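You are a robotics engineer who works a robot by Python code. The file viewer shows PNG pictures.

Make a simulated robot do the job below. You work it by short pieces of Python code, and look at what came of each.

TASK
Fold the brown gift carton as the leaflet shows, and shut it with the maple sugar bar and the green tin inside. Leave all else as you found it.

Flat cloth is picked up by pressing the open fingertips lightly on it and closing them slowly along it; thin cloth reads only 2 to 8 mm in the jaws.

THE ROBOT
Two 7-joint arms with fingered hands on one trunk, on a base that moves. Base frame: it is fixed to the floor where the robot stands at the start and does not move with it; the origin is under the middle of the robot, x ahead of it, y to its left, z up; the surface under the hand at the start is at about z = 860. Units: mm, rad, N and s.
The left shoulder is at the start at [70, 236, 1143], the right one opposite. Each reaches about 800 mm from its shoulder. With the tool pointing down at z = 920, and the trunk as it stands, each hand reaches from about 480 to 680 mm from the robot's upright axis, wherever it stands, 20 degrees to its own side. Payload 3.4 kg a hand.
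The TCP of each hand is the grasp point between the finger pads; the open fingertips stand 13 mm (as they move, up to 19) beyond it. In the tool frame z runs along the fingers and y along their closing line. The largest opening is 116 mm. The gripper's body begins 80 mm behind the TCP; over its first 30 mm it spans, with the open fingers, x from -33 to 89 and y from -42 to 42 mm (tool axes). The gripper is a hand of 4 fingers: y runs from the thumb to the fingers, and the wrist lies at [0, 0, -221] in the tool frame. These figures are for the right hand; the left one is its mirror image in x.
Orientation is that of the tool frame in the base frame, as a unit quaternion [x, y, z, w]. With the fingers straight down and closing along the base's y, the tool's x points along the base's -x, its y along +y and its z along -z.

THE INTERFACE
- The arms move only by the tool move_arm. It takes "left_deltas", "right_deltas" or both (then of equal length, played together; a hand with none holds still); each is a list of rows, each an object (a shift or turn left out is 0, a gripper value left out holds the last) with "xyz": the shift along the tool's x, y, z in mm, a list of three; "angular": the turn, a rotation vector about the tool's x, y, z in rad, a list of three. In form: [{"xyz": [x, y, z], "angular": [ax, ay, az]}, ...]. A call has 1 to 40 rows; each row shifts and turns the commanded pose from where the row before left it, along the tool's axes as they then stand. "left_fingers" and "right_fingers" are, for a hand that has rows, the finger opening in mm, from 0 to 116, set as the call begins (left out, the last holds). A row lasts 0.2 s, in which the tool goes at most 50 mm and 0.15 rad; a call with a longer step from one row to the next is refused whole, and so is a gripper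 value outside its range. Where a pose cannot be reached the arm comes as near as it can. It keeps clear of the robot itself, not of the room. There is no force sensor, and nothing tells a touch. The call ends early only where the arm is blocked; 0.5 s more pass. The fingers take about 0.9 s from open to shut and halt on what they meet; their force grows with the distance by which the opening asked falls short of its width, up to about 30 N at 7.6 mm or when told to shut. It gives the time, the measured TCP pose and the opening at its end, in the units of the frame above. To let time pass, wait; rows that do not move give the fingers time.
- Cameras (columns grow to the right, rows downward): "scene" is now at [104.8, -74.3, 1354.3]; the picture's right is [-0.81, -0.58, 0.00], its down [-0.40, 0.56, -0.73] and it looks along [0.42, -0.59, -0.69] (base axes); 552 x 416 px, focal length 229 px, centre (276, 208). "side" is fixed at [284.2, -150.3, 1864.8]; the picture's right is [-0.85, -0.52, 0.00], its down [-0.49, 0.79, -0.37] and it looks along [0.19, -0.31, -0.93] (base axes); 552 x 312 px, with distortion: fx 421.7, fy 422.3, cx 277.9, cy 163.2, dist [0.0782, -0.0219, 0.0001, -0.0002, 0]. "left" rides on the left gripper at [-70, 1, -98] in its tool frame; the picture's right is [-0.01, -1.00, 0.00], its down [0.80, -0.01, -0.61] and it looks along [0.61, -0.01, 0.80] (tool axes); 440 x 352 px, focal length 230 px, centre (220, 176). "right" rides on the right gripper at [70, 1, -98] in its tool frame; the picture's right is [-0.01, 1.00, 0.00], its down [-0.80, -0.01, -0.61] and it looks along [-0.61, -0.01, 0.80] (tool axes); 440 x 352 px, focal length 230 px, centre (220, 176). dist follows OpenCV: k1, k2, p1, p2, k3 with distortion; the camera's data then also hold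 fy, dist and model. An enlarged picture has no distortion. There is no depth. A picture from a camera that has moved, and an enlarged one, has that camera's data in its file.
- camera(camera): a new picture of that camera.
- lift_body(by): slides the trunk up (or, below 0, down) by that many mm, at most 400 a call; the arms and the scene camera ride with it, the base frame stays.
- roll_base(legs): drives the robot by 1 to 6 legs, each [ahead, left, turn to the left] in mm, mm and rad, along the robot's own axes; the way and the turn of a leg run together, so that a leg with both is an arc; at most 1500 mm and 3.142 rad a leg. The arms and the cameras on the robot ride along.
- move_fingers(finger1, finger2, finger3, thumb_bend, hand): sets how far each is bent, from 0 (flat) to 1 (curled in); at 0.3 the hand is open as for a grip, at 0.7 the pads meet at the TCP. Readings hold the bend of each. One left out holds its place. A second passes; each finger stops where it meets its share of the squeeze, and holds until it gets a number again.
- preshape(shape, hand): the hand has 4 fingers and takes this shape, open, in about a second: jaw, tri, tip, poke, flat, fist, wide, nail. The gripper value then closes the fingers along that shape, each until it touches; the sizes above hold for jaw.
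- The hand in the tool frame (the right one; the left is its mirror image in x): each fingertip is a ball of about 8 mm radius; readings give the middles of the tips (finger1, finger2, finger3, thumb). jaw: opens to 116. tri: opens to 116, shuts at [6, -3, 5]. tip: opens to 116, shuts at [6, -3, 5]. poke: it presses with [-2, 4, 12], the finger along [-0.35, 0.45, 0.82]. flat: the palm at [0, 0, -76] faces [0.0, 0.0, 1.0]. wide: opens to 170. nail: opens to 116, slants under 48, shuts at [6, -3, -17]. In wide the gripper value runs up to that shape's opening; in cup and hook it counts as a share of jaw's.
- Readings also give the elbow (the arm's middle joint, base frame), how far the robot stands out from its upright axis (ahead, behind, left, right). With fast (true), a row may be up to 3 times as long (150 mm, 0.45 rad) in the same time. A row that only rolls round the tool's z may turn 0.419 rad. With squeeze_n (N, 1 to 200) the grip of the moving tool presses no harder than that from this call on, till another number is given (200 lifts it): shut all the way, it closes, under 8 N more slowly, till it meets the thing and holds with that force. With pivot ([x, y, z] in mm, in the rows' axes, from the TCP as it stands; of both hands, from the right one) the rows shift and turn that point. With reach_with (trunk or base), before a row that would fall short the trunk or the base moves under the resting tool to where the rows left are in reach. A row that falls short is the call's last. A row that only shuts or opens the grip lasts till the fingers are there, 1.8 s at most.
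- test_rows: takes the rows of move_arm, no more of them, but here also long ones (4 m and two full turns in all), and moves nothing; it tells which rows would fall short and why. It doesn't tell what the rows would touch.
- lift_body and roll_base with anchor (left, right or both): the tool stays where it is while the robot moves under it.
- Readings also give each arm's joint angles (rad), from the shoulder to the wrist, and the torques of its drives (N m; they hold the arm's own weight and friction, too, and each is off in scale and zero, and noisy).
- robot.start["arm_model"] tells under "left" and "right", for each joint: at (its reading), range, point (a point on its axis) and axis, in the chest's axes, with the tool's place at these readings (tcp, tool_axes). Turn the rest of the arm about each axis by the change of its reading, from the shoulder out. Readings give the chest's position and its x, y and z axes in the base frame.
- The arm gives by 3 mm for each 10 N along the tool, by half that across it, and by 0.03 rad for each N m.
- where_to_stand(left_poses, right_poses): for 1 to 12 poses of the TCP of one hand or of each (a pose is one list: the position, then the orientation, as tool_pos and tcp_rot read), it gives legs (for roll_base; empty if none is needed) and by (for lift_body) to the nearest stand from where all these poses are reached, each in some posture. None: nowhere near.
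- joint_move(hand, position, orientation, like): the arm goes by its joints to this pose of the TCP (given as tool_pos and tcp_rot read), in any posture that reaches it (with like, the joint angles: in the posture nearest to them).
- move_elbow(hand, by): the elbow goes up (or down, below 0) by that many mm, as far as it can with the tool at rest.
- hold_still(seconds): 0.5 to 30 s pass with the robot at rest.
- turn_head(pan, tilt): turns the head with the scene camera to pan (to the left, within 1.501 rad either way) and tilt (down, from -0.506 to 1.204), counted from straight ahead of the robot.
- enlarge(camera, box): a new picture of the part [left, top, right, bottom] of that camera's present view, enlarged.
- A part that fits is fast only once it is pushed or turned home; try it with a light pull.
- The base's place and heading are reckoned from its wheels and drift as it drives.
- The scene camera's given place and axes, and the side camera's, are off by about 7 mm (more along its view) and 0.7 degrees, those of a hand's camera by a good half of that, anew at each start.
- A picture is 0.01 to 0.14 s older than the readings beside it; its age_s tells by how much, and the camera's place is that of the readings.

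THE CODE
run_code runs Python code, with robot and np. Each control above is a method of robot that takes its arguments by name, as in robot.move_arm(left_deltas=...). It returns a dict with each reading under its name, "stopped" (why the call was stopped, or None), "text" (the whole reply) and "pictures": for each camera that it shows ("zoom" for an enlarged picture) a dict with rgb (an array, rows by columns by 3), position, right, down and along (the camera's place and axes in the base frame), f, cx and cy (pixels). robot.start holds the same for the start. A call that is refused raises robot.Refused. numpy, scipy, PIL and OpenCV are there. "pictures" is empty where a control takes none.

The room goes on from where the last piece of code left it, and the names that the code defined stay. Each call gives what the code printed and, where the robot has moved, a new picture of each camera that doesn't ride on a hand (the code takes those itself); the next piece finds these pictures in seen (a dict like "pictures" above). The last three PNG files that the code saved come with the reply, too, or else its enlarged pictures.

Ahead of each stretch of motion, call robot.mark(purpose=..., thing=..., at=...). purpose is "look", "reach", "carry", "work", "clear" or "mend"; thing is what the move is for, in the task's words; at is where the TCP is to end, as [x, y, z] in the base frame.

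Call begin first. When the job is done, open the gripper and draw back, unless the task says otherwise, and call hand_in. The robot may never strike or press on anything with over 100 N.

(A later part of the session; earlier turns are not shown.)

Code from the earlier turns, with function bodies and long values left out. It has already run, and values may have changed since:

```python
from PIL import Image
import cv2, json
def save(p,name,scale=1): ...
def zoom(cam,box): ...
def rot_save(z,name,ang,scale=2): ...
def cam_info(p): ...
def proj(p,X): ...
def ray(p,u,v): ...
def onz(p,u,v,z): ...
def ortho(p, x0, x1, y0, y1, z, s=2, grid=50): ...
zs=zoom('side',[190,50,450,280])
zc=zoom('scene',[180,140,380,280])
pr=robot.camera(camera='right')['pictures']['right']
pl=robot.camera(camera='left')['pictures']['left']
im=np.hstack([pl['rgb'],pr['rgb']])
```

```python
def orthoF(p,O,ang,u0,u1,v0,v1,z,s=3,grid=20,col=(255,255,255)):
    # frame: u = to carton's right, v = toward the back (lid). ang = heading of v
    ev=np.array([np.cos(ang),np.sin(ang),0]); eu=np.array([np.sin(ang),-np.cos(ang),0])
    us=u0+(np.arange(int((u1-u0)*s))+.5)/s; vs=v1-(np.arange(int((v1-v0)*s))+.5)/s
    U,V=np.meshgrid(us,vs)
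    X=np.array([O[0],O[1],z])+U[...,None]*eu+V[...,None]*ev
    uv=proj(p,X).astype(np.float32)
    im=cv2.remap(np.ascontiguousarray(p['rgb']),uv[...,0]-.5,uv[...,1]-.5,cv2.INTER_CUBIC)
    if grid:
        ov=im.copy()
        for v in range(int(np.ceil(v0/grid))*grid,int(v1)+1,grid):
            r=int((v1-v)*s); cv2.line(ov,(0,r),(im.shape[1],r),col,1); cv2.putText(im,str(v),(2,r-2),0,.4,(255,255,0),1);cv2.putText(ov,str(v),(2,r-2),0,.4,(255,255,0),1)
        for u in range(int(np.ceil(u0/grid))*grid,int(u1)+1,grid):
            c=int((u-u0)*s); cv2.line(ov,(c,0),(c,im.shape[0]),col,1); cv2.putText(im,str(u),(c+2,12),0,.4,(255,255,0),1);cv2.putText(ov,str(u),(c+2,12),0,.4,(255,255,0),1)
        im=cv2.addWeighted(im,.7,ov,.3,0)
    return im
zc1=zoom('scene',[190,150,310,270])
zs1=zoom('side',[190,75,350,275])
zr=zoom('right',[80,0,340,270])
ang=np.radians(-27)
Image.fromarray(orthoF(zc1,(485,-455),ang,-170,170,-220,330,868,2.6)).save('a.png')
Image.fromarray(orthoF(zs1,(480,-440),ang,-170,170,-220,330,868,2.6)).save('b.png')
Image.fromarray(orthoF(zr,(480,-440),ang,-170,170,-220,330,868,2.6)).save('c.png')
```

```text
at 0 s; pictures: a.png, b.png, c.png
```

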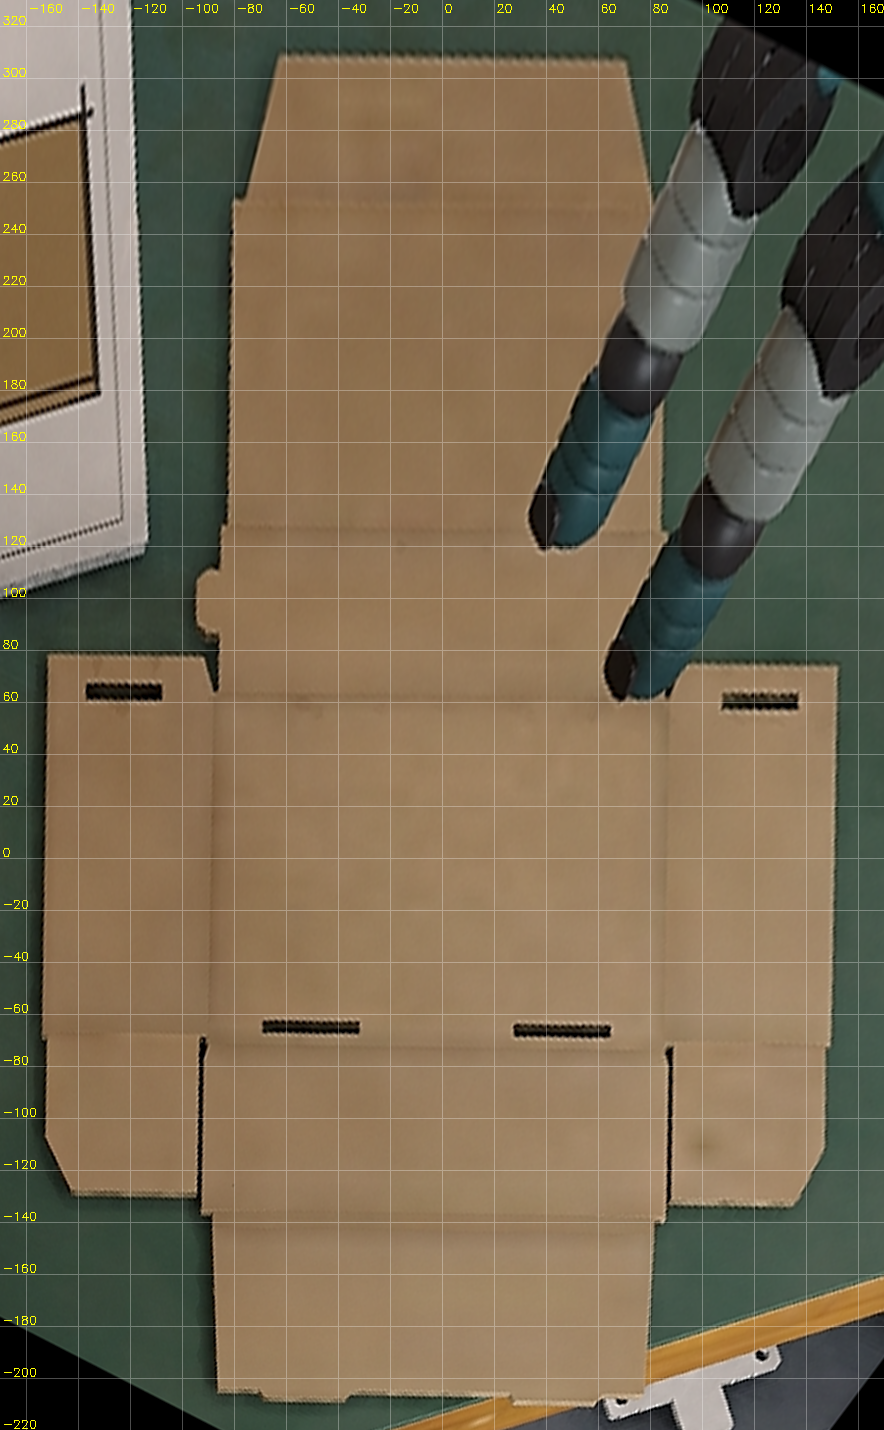

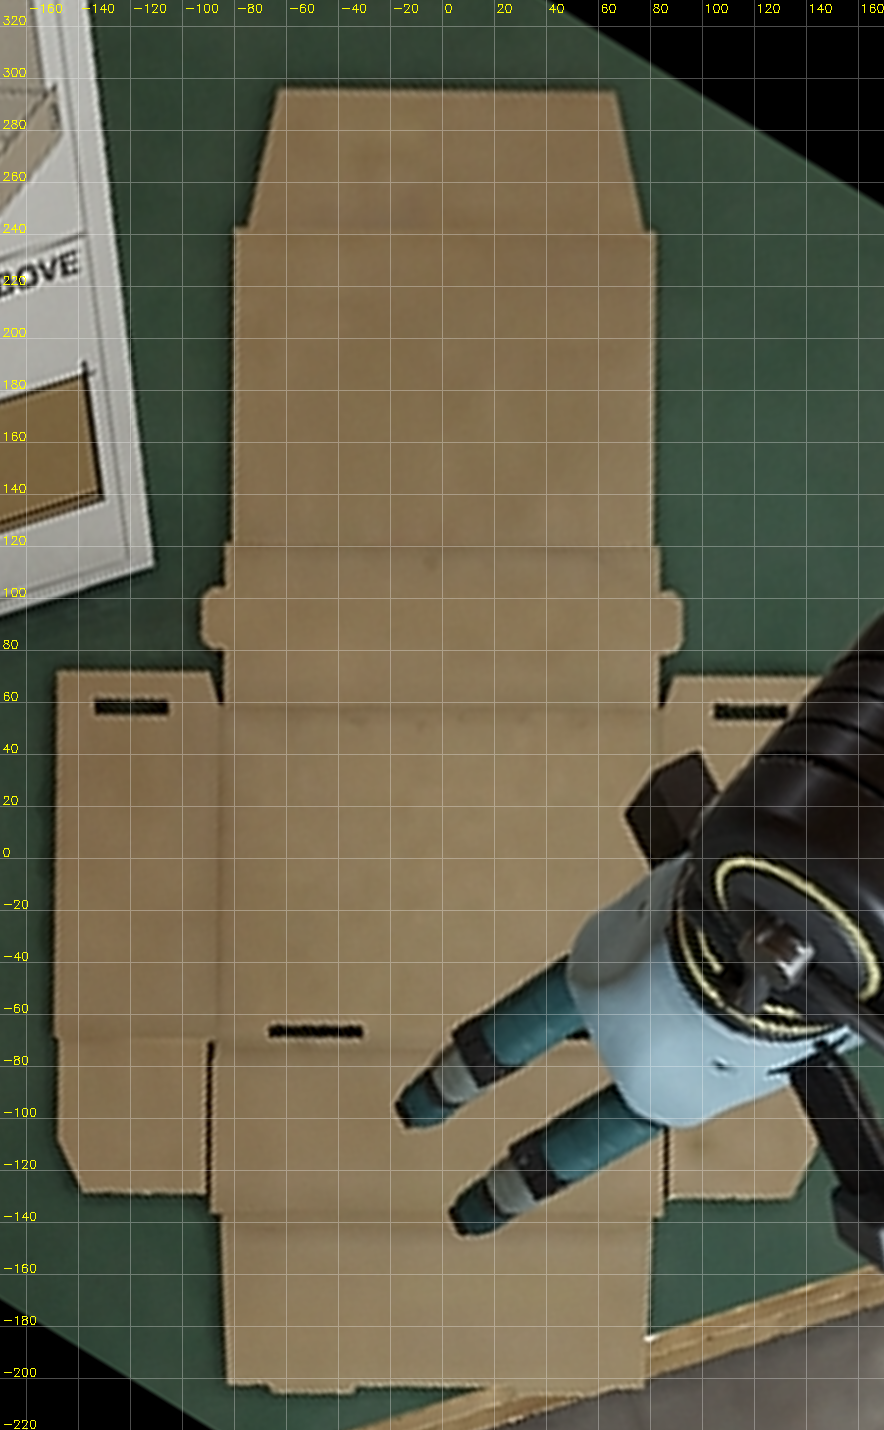

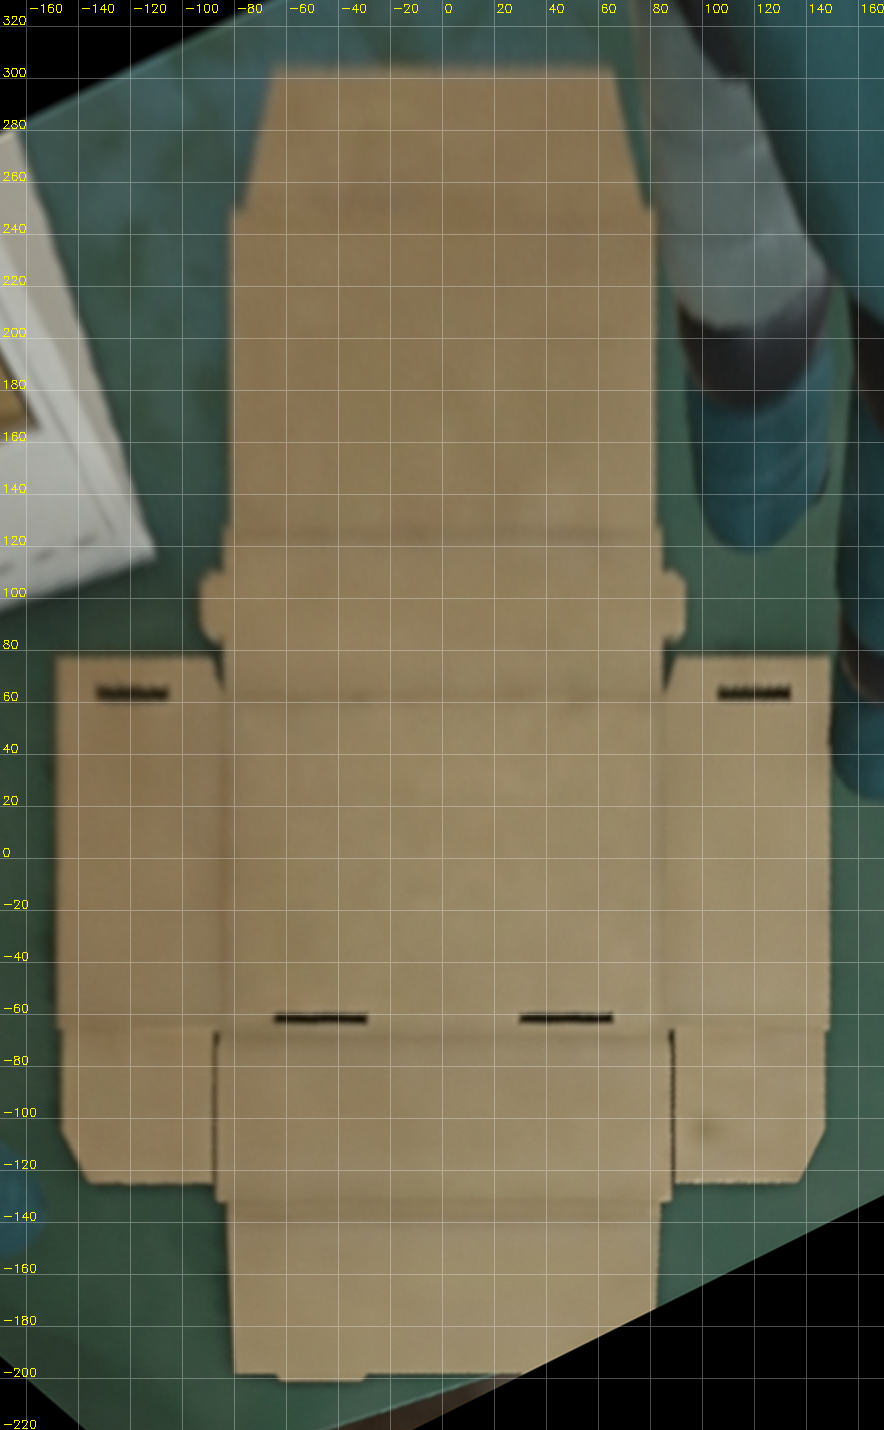

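```python
save(zoom('scene',[185,185,265,260]),'a.png',2)
save(zoom('scene',[240,200,320,270]),'b.png',2)
save(zoom('scene',[190,145,270,205]),'c.png',2)
```

```text
at 0 s; pictures: a.png, b.png, c.png
```

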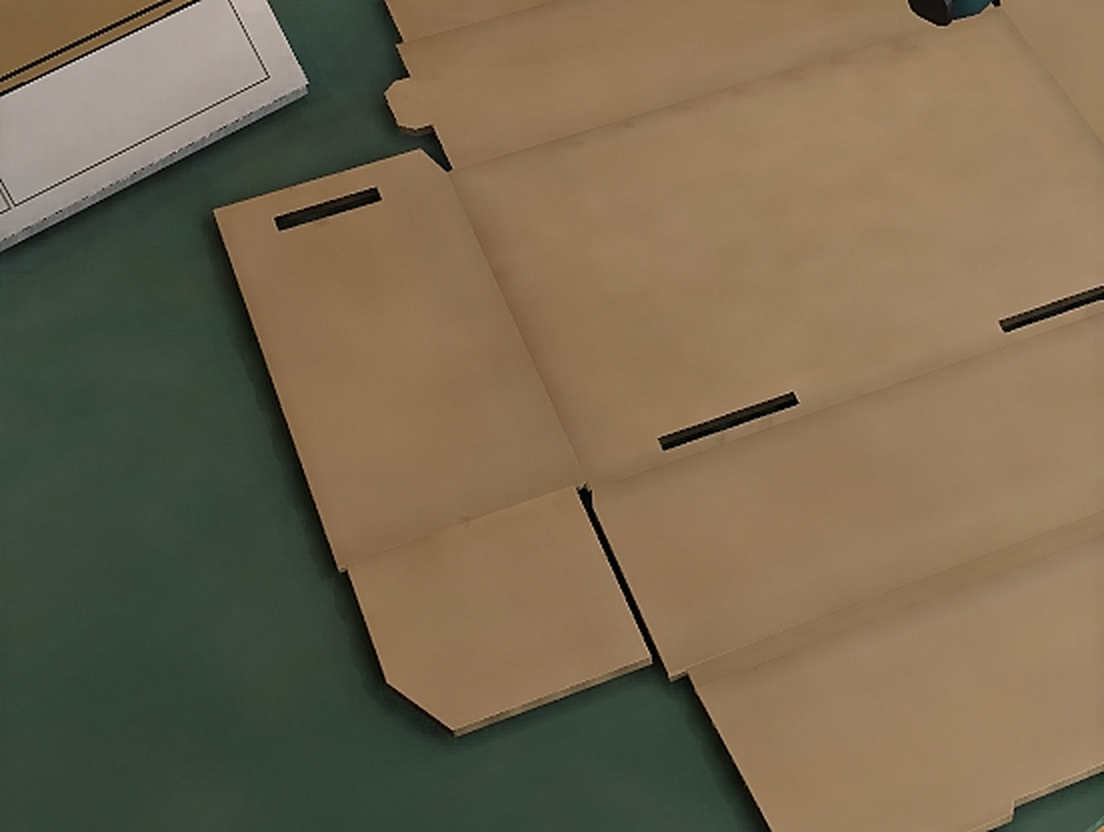

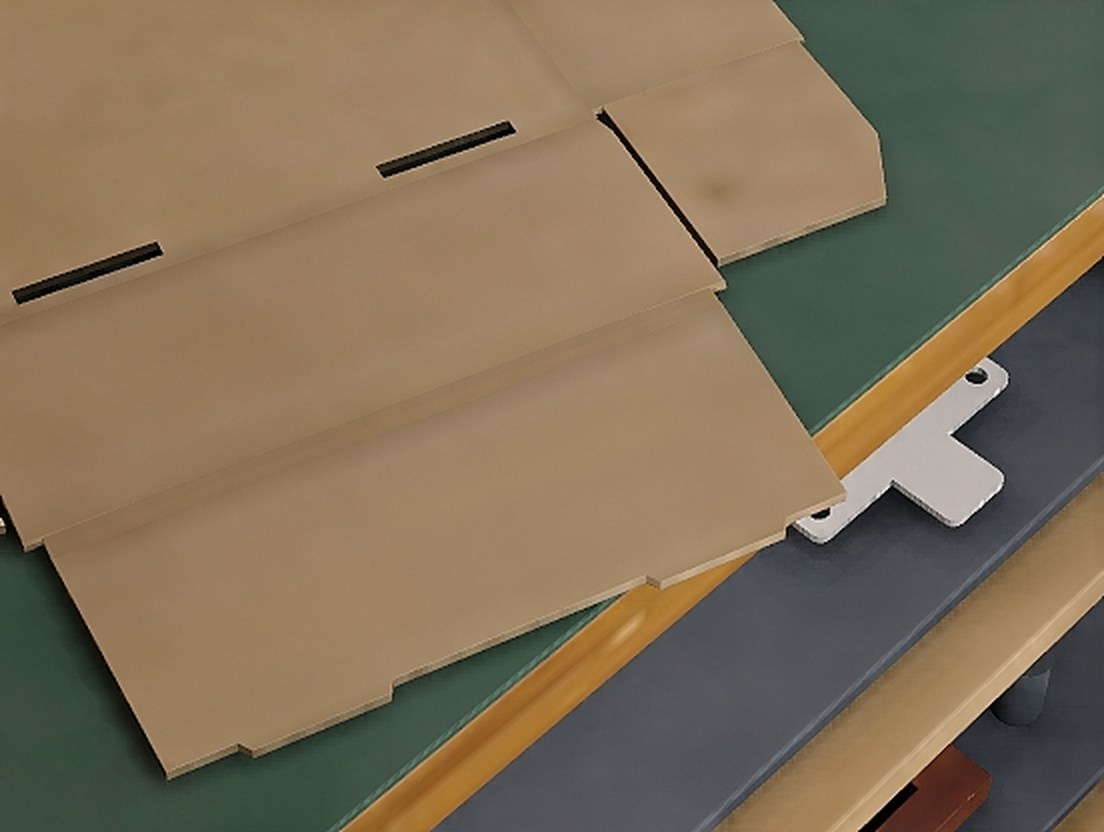

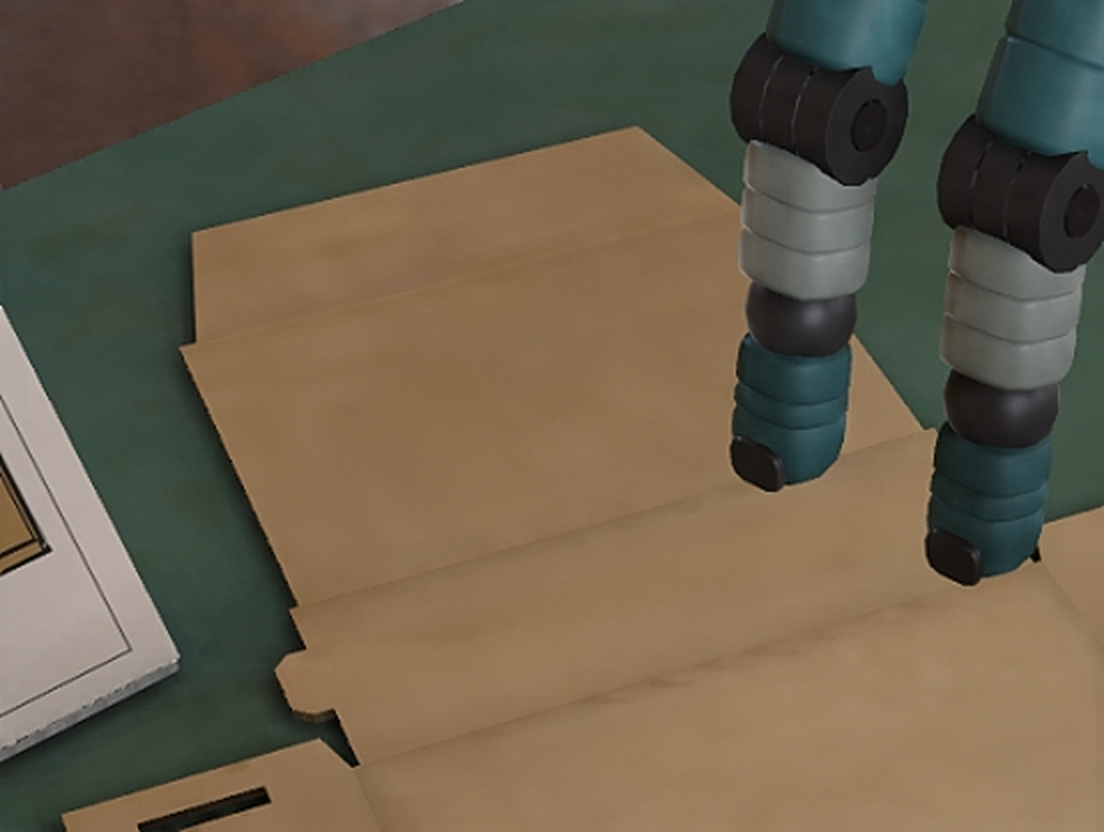

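```python
from scipy.optimize import least_squares
from scipy.spatial.transform import Rotation as Rot
from scipy.ndimage import map_coordinates, gaussian_filter
D0=dict(W=85,L=65,Hb=62,Wb=83.5,Ll=121,Wl=81.5,Lt=54,Wt0=76,Wt1=65,Hs=63,Vs0=-62,Vs1=79,Le=59,He0=4,He1=61.5,Hf=64,Wf=87.5,Ls=5.5,Li=60,Wi0=83,Wi1=80.5)
A0=dict(back=0,lid=0,tuck=0,sL=0,sR=0,eL=0,eR=0,front=0,strip=0,inner=0)
def model(pose,A,D=D0):
    x,y,z,yaw=pose; a={k:np.radians(v) for k,v in A.items()}; d=type('D',(),D)
    P={}
    def chain(v,w,ang,L,sg): return v+sg*L*np.cos(ang), w+L*np.sin(ang)
    P['floor']=[(-d.W,-d.L,0),(d.W,-d.L,0),(d.W,d.L,0),(-d.W,d.L,0)]
    t=a['back']; v0,w0=d.L,0
    f=lambda u,h:(u,*chain(v0,w0,t,h,1))
    P['back']=[f(-d.Wb,0),f(-d.Wb,22),f(-d.Wb-9.5,26),f(-d.Wb-9.5,43),f(-d.Wb,47),f(-d.Wb,d.Hb),f(d.Wb,d.Hb),f(d.Wb,47),f(d.Wb+9.5,43),f(d.Wb+9.5,26),f(d.Wb,22),f(d.Wb,0)]
    v0,w0=chain(v0,w0,t,d.Hb,1); t+=a['lid']
    P['lid']=[f(-d.Wl,0),f(-d.Wl,d.Ll),f(d.Wl,d.Ll),f(d.Wl,0)]
    v0,w0=chain(v0,w0,t,d.Ll,1); t+=a['tuck']
    P['tuck']=[f(-d.Wt0,0),f(-d.Wt1,d.Lt),f(d.Wt1,d.Lt),f(d.Wt0,0)]
    t=a['front']; v0,w0=-d.L,0
    f=lambda u,h:(u,*chain(v0,w0,t,h,-1))
    P['front']=[f(-d.Wf,0),f(-d.Wf,d.Hf),f(d.Wf,d.Hf),f(d.Wf,0)]
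    v0,w0=chain(v0,w0,t,d.Hf,-1); t+=a['strip']
    P['strip']=[f(-d.Wi0,0),f(-d.Wi0,d.Ls),f(d.Wi0,d.Ls),f(d.Wi0,0)]
    v0,w0=chain(v0,w0,t,d.Ls,-1); t+=a['inner']
    P['inner']=[f(-d.Wi0,0),f(-d.Wi1,d.Li),f(-64,d.Li),f(-63,d.Li+3),f(-31,d.Li+3),f(-30,d.Li),f(30,d.Li),f(31,d.Li+3),f(63,d.Li+3),f(64,d.Li),f(d.Wi1,d.Li),f(d.Wi0,0)]
    for s,n in((-1,'L'),(1,'R')):
        t=a['s'+n]; eh=np.array([s*np.cos(t),0,np.sin(t)]); nn=np.array([-s*np.sin(t),0,np.cos(t)]); o=np.array([s*d.W,0,0]); ev=np.array([0,1,0])
        g=lambda v,h:o+ev*v+eh*h
        P['s'+n]=[g(d.Vs0,0),g(d.Vs0,d.Hs),g(d.Vs1,d.Hs),g(d.Vs1,4),g(d.L,0)]
        P['slot'+n]=[g(d.L-2.5,20.5),g(d.L-2.5,48.5),g(d.L+3,48.5),g(d.L+3,20.5)]
        te=a['e'+n]; el=-ev*np.cos(te)+nn*np.sin(te)
        g2=lambda l,h:o+ev*d.Vs0+el*l+eh*h
        P['e'+n]=[g2(0,d.He0),g2(d.Le,d.He0),g2(d.Le,d.He1-10),g2(d.Le-20,d.He1),g2(0,d.He1)]
        P['fs'+n]=[(s*29.5,-d.L+5,0),(s*65,-d.L+5,0),(s*65,-d.L+9,0),(s*29.5,-d.L+9,0)]
    R=CR(yaw)
    return {k:np.array(v,float)@R.T+np.array([x,y,z]) for k,v in P.items()}
def CR(yaw): return np.array([[np.sin(yaw),np.cos(yaw),0],[-np.cos(yaw),np.sin(yaw),0],[0,0,1]])
def adj(p,c):
    q=dict(p); R=Rot.from_rotvec(c[3:6]).as_matrix()
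    q['position']=np.array(p['position'])+c[:3]
    for k in('right','down','along'): q[k]=R@np.array(p[k])
    return q
def overlay(p,M,name=None,s=2,col=(255,0,0)):
    im=cv2.resize(p['rgb'],None,fx=s,fy=s,interpolation=cv2.INTER_CUBIC)
    for k,P in M.items():
        uv=proj(p,P)*s-.5
        cv2.polylines(im,[np.round(uv*16).astype(np.int32)],True,col,1,cv2.LINE_AA,4)
    if name: Image.fromarray(im).save(name)
    return im
# points read off the three rectified pictures (pixel in 2.6 px/mm images)
def unortho(p,O,c,r,z=868,s=2.6):
    X=CR(ang)@np.array([-170+c/s,330-r/s,0])+np.array([O[0],O[1],z]); return proj(p,X)
obs={'scene':(zc1,(485,-455),{('tuck',1):(279,56),('tuck',2):(626,61),('lid',1):(233,200),('sL',2):(48,654),('sR',2):(838,665),('sL',1):(43,1038),('sR',1):(829,1046),('eL',2):(71,1192),('eR',2):(796,1203),('eL',1):(196,1193),('eR',1):(670,1200),('front',1):(202,1212),('front',2):(665,1219),('inner',1):(218,1389),('inner',10):(645,1394),('floor',3):(216,693),'slotL':(124,692),'slotR':(760,702),'fsL':(311,1027),'fsR':(562,1031)}),
'side':(zs1,(480,-440),{('tuck',1):(278,90),('tuck',2):(616,93),('lid',1):(234,228),('lid',2):(656,232),('sL',2):(57,671),('sL',1):(55,1037),('eL',2):(81,1192),('eR',2):(795,1198),('eL',1):(206,1193),('eR',1):(669,1197),('front',1):(212,1213),('front',2):(664,1216),('inner',1):(227,1383),('inner',10):(644,1387),('floor',3):(221,706),('floor',2):(661,709),'slotL':(131,707),'slotR':(751,712),'fsL':(315,1031)}),
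'right':(zr,(480,-440),{('tuck',1):(273,67),('tuck',2):(613,68),('lid',1):(231,208),('lid',2):(655,208),('sL',2):(56,658),('sR',2):(831,657),('sL',1):(57,1028),('sR',1):(829,1029),('eL',2):(90,1183),('eR',2):(798,1183),('eL',1):(214,1184),('eR',1):(675,1184),('front',1):(216,1201),('front',2):(672,1201),('inner',1):(235,1373),('floor',3):(222,692),('floor',2):(665,692),'slotL':(133,693),'slotR':(754,693),'fsL':(321,1018),'fsR':(566,1018)})}
OB={k:(p,{f:unortho(p,O,*cr) for f,cr in d.items()}) for k,(p,O,d) in obs.items()}
dk=list(D0); ak=list(A0)
def feat(M,f): return M[f].mean(0) if isinstance(f,str) else M[f[0]][f[1]]
def unpack(x):
    return x[:4],dict(zip(ak,x[4:14])),dict(zip(dk,x[14:14+len(dk)])),x[14+len(dk):].reshape(3,6)
def res(x):
    pose,A,D,C=unpack(x); M=model(pose,A,D); r=[]
    for i,(k,(p,d)) in enumerate(OB.items()):
        q=adj(p,C[i])
        for f,uv in d.items():
            X=feat(M,f); dist=np.linalg.norm(X-q['position'])
            r+=list((proj(q,X)-uv)*dist/p['f']/0.6)
        sg=.55 if k=='right' else 1
        r+=list(C[i,:3]/(5*sg))+list(C[i,3:]/(0.008*sg))
    r+=[(D[k]-D0[k])/3 for k in dk]+[A[k]/10 for k in ak]
    return np.array(r)
x0=np.r_[480,-440,865,ang,np.zeros(10),[D0[k] for k in dk],np.zeros(18)]
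sol=least_squares(res,x0,x_scale='jac'); pose,A,D,C=unpack(sol.x)
cov=np.linalg.inv(sol.jac.T@sol.jac); sd=np.sqrt(np.diag(cov))
np.set_printoptions(precision=3,suppress=True,linewidth=160)
print(pose,np.degrees(pose[3]),sd[:4],sol.cost); print({k:(round(v,1),round(s,1)) for (k,v),s in zip(A.items(),sd[4:14])}); print({k:round(v,1) for k,v in D.items()}); print(C)
M=model(pose,A,D)
for k in('tuck','sL','sR','eL','eR','inner'): print(k,(M[k][:,2]-pose[2]).round(1))
```

```text
[ 475.312 -438.5    869.457   -0.476] -27.264870614619092 [2.709 2.576 2.927 0.003] 17.47231705582771
{'back': (np.float64(-0.1), np.float64(5.3)), 'lid': (np.float64(0.0), np.float64(8.0)), 'tuck': (np.float64(0.3), np.float64(2.9)), 'sL': (np.float64(-0.4), np.float64(0.6)), 'sR': (np.float64(-0.2), np.float64(0.6)), 'eL': (np.float64(-0.4), np.float64(0.8)), 'eR': (np.float64(-0.1), np.float64(0.9)), 'front': (np.float64(0.5), np.float64(0.9)), 'strip': (np.float64(-0.4), np.float64(6.8)), 'inner': (np.float64(-0.3), np.float64(7.4))}
{'W': np.float64(84.8), 'L': np.float64(65.7), 'Hb': np.float64(62.9), 'Wb': np.float64(83.5), 'Ll': np.float64(121.9), 'Wl': np.float64(81.2), 'Lt': np.float64(53.3), 'Wt0': np.float64(76.0), 'Wt1': np.float64(65.0), 'Hs': np.float64(63.4), 'Vs0': np.float64(-62.6), 'Vs1': np.float64(79.4), 'Le': np.float64(59.1), 'He0': np.float64(4.2), 'He1': np.float64(61.9), 'Hf': np.float64(63.4), 'Wf': np.float64(87.2), 'Ls': np.float64(5.7), 'Li': np.float64(60.2), 'Wi0': np.float64(83.0), 'Wi1': np.float64(80.3)}
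[[ 1.31  -0.548 -6.446  0.003  0.004  0.01 ]
 [-1.435 -1.904  1.28  -0.001 -0.002  0.004]
 [ 0.038  0.742  1.563  0.002  0.005 -0.004]]
tuck [-0.4 -0.3 -0.3 -0.4]
sL [ 0.  -0.4 -0.4 -0.   0. ]
sR [ 0.  -0.3 -0.3 -0.   0. ]
eL [-0.  -0.4 -0.7 -0.7 -0.4]
eR [-0.  -0.1 -0.3 -0.3 -0.3]
inner [0.5 0.3 0.3 0.3 0.3 0.3 0.3 0.3 0.3 0.3 0.3 0.5]
at 0 s; pictures: none, as the robot has not moved
```

```python
def tile(ps,name,scale=1.5,cols=2):
    ims=[cv2.resize(p['rgb'] if isinstance(p,dict) else p,None,fx=scale,fy=scale,interpolation=cv2.INTER_CUBIC) for p in ps]
    h=max(i.shape[0] for i in ims); w=max(i.shape[1] for i in ims); rows=(len(ims)+cols-1)//cols
    out=np.zeros((h*rows,w*cols,3),np.uint8)
    for n,i in enumerate(ims): out[n//cols*h:n//cols*h+i.shape[0],n%cols*w:n%cols*w+i.shape[1]]=i
    Image.fromarray(out).save(name)
tile([zoom('scene',[235,160,280,194]),zoom('scene',[135,225,180,259]),zoom('scene',[45,295,90,329]),zoom('scene',[272,130,317,164])],'a.png',1.4)
tile([zoom('right',[320,110,390,166]),zoom('right',[35,112,105,168]),zoom('right',[295,170,365,226]),zoom('right',[70,170,140,226])],'b.png',1.4)
tile([zoom('scene',[225,90,325,195]),zoom('scene',[0,170,180,330])],'c.png',1.6)
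```

```text
at 0 s; pictures: a.png, b.png, c.png
```

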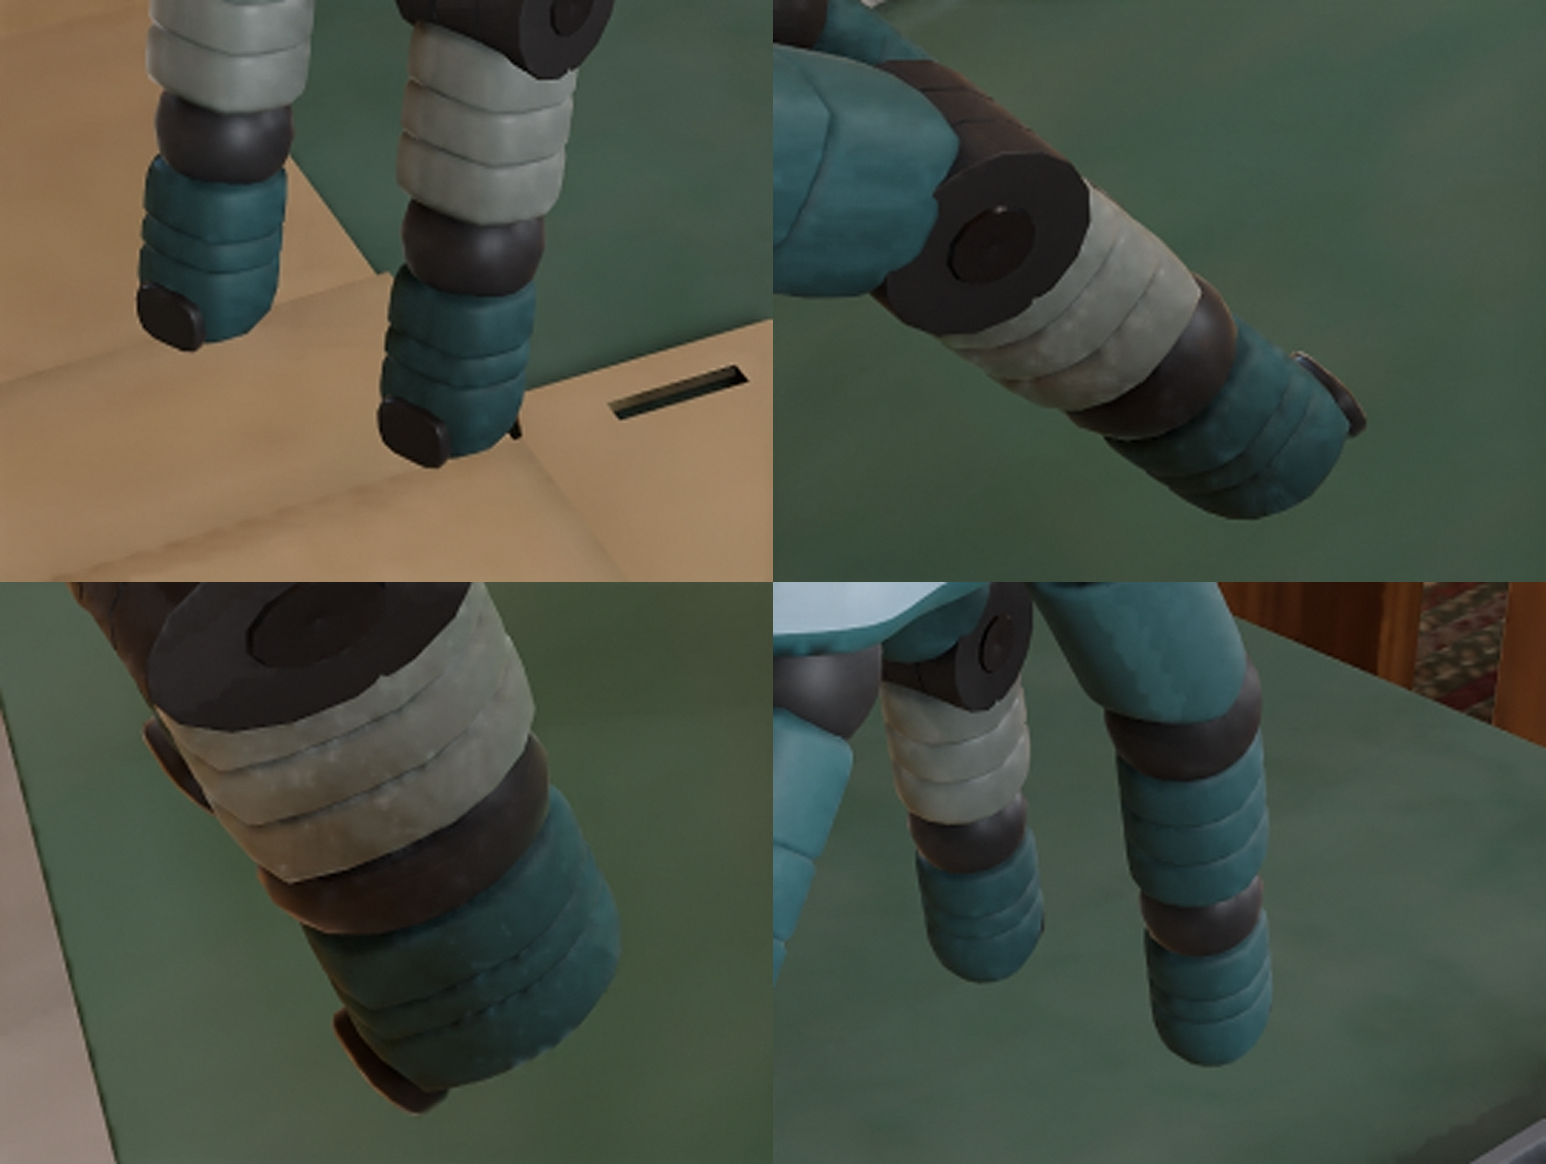

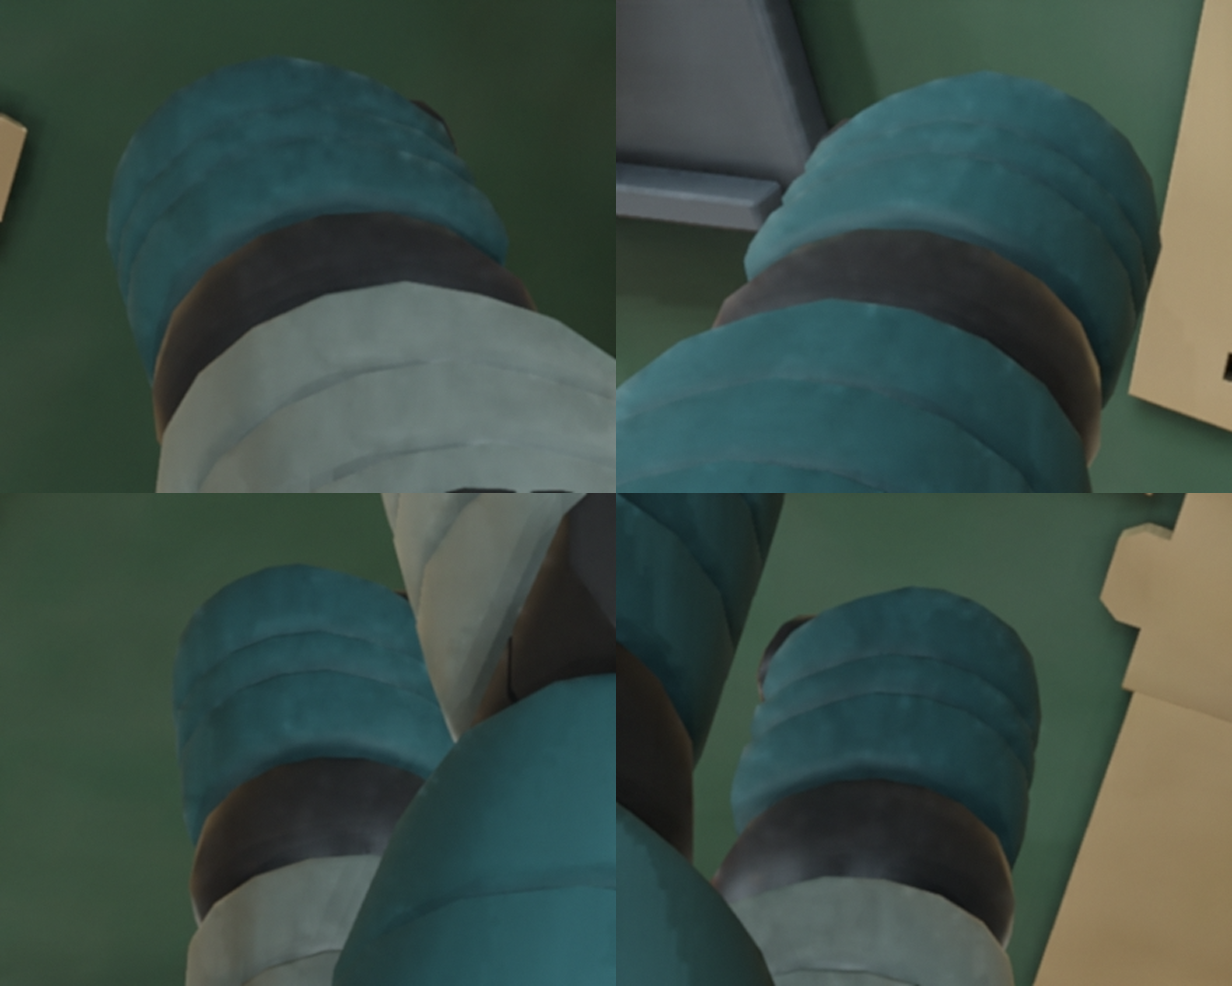

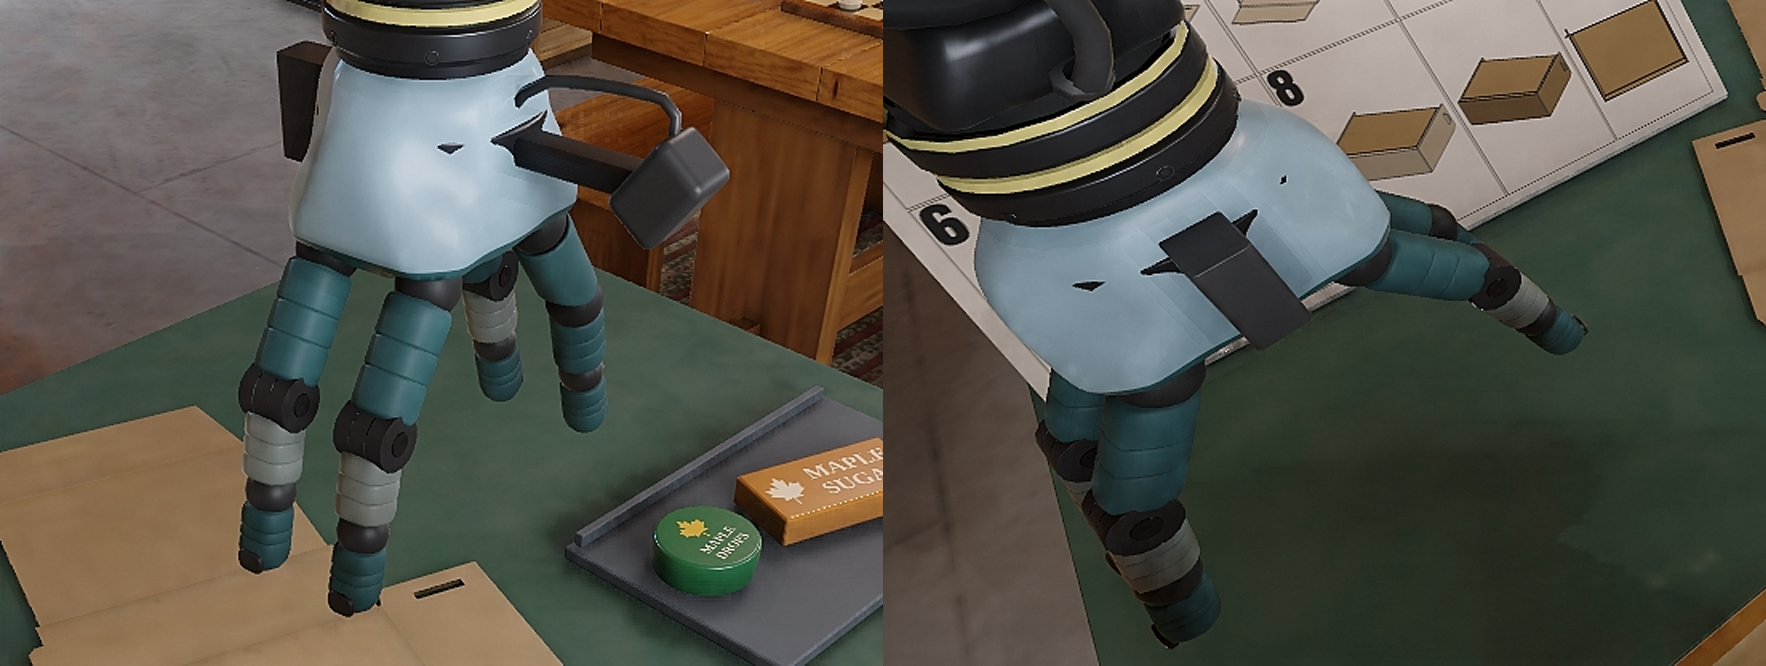

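```python
pose0=pose.copy(); Dm=dict(D); Cs={'scene':C[0],'side':C[1],'right':C[2]}
def cw(u,v,w=0,ps=None):
    ps=pose if ps is None else ps
    return CR(ps[3])@np.array([u,v,w],float)+ps[:3]
def zoom_at(cam,X,half_mm=60,p=None):
    p=p or robot.camera(camera=cam)['pictures'][cam]
    uv=proj(p,X); d=(np.array(X)-p['position'])@np.array(p['along']); h=max(half_mm*p['f']/d,15); H,W=p['rgb'].shape[:2]
    hw=h*W/H
    cx=np.clip(uv[0],hw,W-hw); cy=np.clip(uv[1],h,H-h)
    return zoom(cam,[int(max(0,cx-hw)),int(max(0,cy-h)),int(min(W,cx+hw)),int(min(H,cy+h))])
ims=[]
for cam in('scene','side','right','left'):
    z=zoom_at(cam,cw(-30,-200),60); q=adj(z,Cs.get(cam,np.zeros(6)))
    ims.append(orthoF(q,pose[:2],pose[3],-90,40,-230,-170,pose[2],6,10))
tile(ims,'a.png',1)
# finger joints of the right hand
zf=zoom('scene',[225,90,325,195]); 
st=robot.start; Rr=Rot.from_quat(st['right_tcp_rot']).as_matrix(); Pr=np.array(st['right_tool_pos'])
def on_toolx(p,u,v,x):
    o,d=ray(p,u,v); o=Rr.T@(o-Pr); d=Rr.T@d; return o+d*(x-o[0])/d[0]
q=adj(zf,Cs['scene'])
for n,(c,r,x) in dict(mcp1=(430,290,19),pip1=(400,441,10),dip1=(362,537,19),tip1=(357,590,19),mcp2=(325,258,-19),pip2=(303,403,-28),dip2=(270,496,-19),tip2=(266,547,-19),thb=(545,225,19),th1=(577,303,19),th2=(582,375,19),tht=(584,410,19)).items():
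    print(n,on_toolx(q,c/1.6,r/1.6,x if 'pip' not in n else (x+18 if x>0 else x+18)))
```

```text
mcp1 [ 19.     25.354 -81.901]
pip1 [ 28.     52.016 -49.114]
dip1 [ 19.     60.102 -16.558]
tip1 [19.    63.626  1.262]
mcp2 [-19.     26.285 -81.16 ]
pip2 [-10.     50.264 -47.312]
dip2 [-19.     58.817 -15.347]
tip2 [-19.     62.848   1.836]
thb [ 19.    -33.983 -79.877]
th1 [ 19.    -56.516 -45.053]
th2 [ 19.    -63.373 -15.228]
tht [ 19.    -66.656   0.244]
at 0 s; pictures: a.png
```

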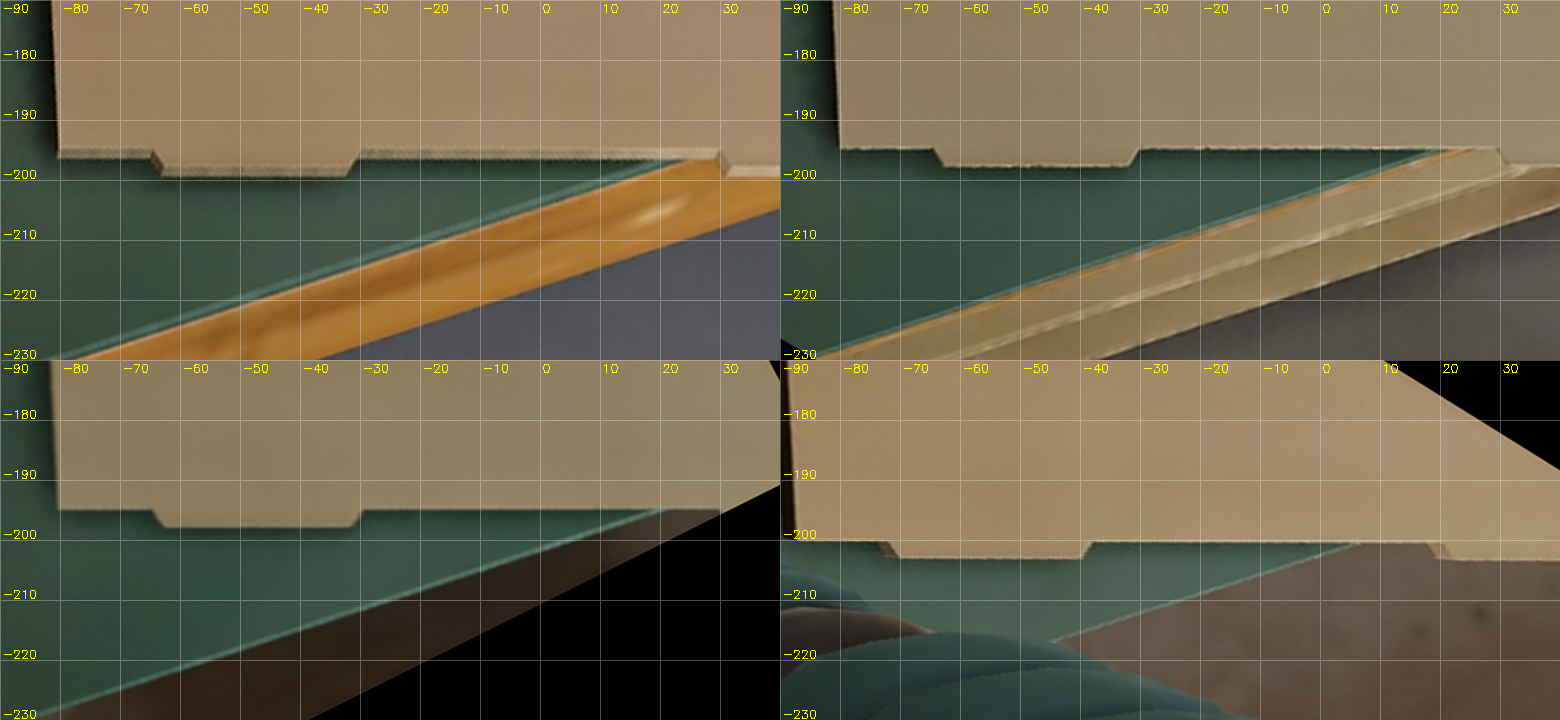

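```python
S={}   # last readings
def upd(r):
    for k,v in r.items():
        if k not in('text','pictures'): S[k]=v
    if r.get('stopped'): print('STOPPED:',r['stopped'])
    return r
upd({k:v for k,v in robot.start.items() if k!='arm_model'})
def meas(h): return np.array(S[h+'_tool_pos'],float),Rot.from_quat(S[h+'_tcp_rot']).as_matrix()
robot.mark(purpose='reach',thing='brown gift carton',at=[290,-430,1039])
r=upd(robot.roll_base(legs=[[5,-183,-0.476]])); print(r['text'])
r=upd(robot.turn_head(pan=0.0,tilt=0.85)); print(r['text'])
```

```text
t: 2.2
left_tool_pos: [284.9, -434.5, 1037.5]
left_tcp_rot: [0.239, 0.971, 0.002, -0.001]
left_width: 115.9
left_shape: jaw
left_bend: [0.3, 0.3, 0.3, 0.3]
left_fingertips: [[-19.4, 66.9, 5.5], [18.7, 66.7, 4.9], [19.3, -66.3, 4.9], [-19.3, -66.4, 5.5]]
left_joint angles: [1.768, 0.038, -1.417, 1.456, -1.389, 1.751, -0.12]
left_joint torques: [9.18, 1.25, 9.82, -1.93, 0.16, 0.03, 0.06]
left_elbow: [363.8, -141.6, 1202.3]
right_tool_pos: [91.4, -710.3, 1072.3]
right_tcp_rot: [0.238, 0.971, 0.001, 0.0]
right_width: 115.8
right_shape: jaw
right_bend: [0.3, 0.3, 0.3, 0.3]
right_fingertips: [[19.0, 65.9, 4.7], [-19.6, 65.3, 5.2], [-18.9, -66.1, 4.4], [19.7, -65.6, 4.9]]
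right_joint angles: [0.304, 1.913, -0.002, 1.969, -1.141, 1.721, 1.948]
right_joint torques: [4.32, 8.67, 5.85, -2.22, 0.03, -0.08, -0.03]
right_elbow: [-203.7, -651.7, 1239.5]
trunk travel left (down, up): [-650.0, 290.0]
robot x, y, heading: [-39.4, -175.7, -0.482]
stands out: [500.0, 263.0, 290.0, 568.0]
chest position: [-36.7, -182.9, 1143.4]
chest axes: [[0.8863, -0.463, -0.0021], [0.463, 0.8863, 0.003], [0.0005, -0.0037, 1.0]]
head pan, tilt: [-0.946, 0.756]
t: 3.8
left_tool_pos: [285.8, -433.2, 1038.6]
left_tcp_rot: [0.239, 0.971, 0.001, -0.002]
left_width: 115.9
left_shape: jaw
left_bend: [0.3, 0.3, 0.3, 0.3]
left_fingertips: [[-19.4, 66.9, 5.5], [18.7, 66.7, 4.9], [19.3, -66.3, 4.9], [-19.3, -66.4, 5.5]]
left_joint angles: [1.768, 0.04, -1.417, 1.457, -1.389, 1.751, -0.12]
left_joint torques: [8.86, 0.73, 9.58, -1.7, 0.15, 0.0, -0.02]
left_elbow: [363.8, -141.6, 1202.3]
right_tool_pos: [91.9, -708.6, 1073.5]
right_tcp_rot: [0.238, 0.971, 0.001, 0.0]
right_width: 115.8
right_shape: jaw
right_bend: [0.3, 0.3, 0.3, 0.3]
right_fingertips: [[19.0, 65.9, 4.7], [-19.6, 65.3, 5.2], [-18.9, -66.1, 4.4], [19.7, -65.6, 4.9]]
right_joint angles: [0.302, 1.913, 0.0, 1.969, -1.141, 1.721, 1.948]
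right_joint torques: [4.56, 7.91, 5.4, -2.55, -0.06, 0.05, -0.05]
right_elbow: [-199.7, -649.5, 1238.7]
trunk travel left (down, up): [-650.0, 290.0]
robot x, y, heading: [-39.4, -175.8, -0.482]
stands out: [500.0, 263.0, 291.0, 567.0]
chest position: [-35.8, -182.2, 1143.3]
chest axes: [[0.8864, -0.4629, -0.0022], [0.4629, 0.8864, 0.0018], [0.0012, -0.0026, 1.0]]
head pan, tilt: [0.002, 0.852]
at 4 s; pictures: scene, side
```

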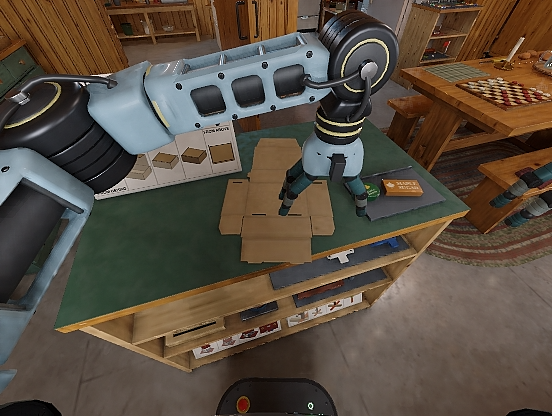

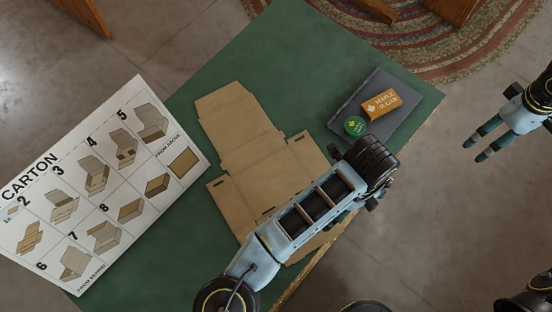

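```python
FO=np.array([pose0[0],pose0[1],864.0]); FR=CR(pose0[3])   # work frame: u right, v ahead, w up
def Fw(p): return FO+FR@np.array(p,float)
def wF(p): return FR.T@(np.array(p,float)-FO)
def axes(z,y):
    z=np.array(z,float); z/=np.linalg.norm(z); y=np.array(y,float); y-=z*(y@z); y/=np.linalg.norm(y)
    return np.column_stack([np.cross(y,z),y,z])
def P7(p,R): return list(Fw(p))+list(Rot.from_matrix(FR@R).as_quat())
d2r=np.radians
def Rside(sg,phi): return axes([-sg*np.sin(d2r(phi)),0,-np.cos(d2r(phi))],[-sg*np.cos(d2r(phi)),0,np.sin(d2r(phi))])
RLh=axes([0,0,-1],[0,-1,0])
for v in(100,150,200,250,300):
    r=robot.where_to_stand(left_poses=[P7([-20,v-150,15],RLh)],right_poses=[P7([65,v,35],Rside(1,50))]); print(v,r['text'])
ps=robot.camera(camera='scene')['pictures']['scene']; pl=robot.camera(camera='left')['pictures']['left']
print(wF(ps['position']),wF(pl['position']))
tile([zoom('scene',[190,320,370,416]),pl,zoom('scene',[200,130,440,290]),zoom('side',[310,50,450,160])],'a.png',1.4)
```

```text
100 legs: [[150.0, -225.0, 0.0], [0.0, 0.0, 0.262]]
by: 0.0
150 legs: [[150.0, -225.0, 0.0], [0.0, 0.0, 0.524]]
by: 0.0
200 legs: [[150.0, -225.0, 0.0], [0.0, 0.0, 0.262]]
by: -100.0
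250 legs: None
by: None
300 legs: None
by: None
[   7.182 -437.42   482.2  ] [  79.513 -101.459  271.9  ]
at 4 s; pictures: scene, side, a.png
```

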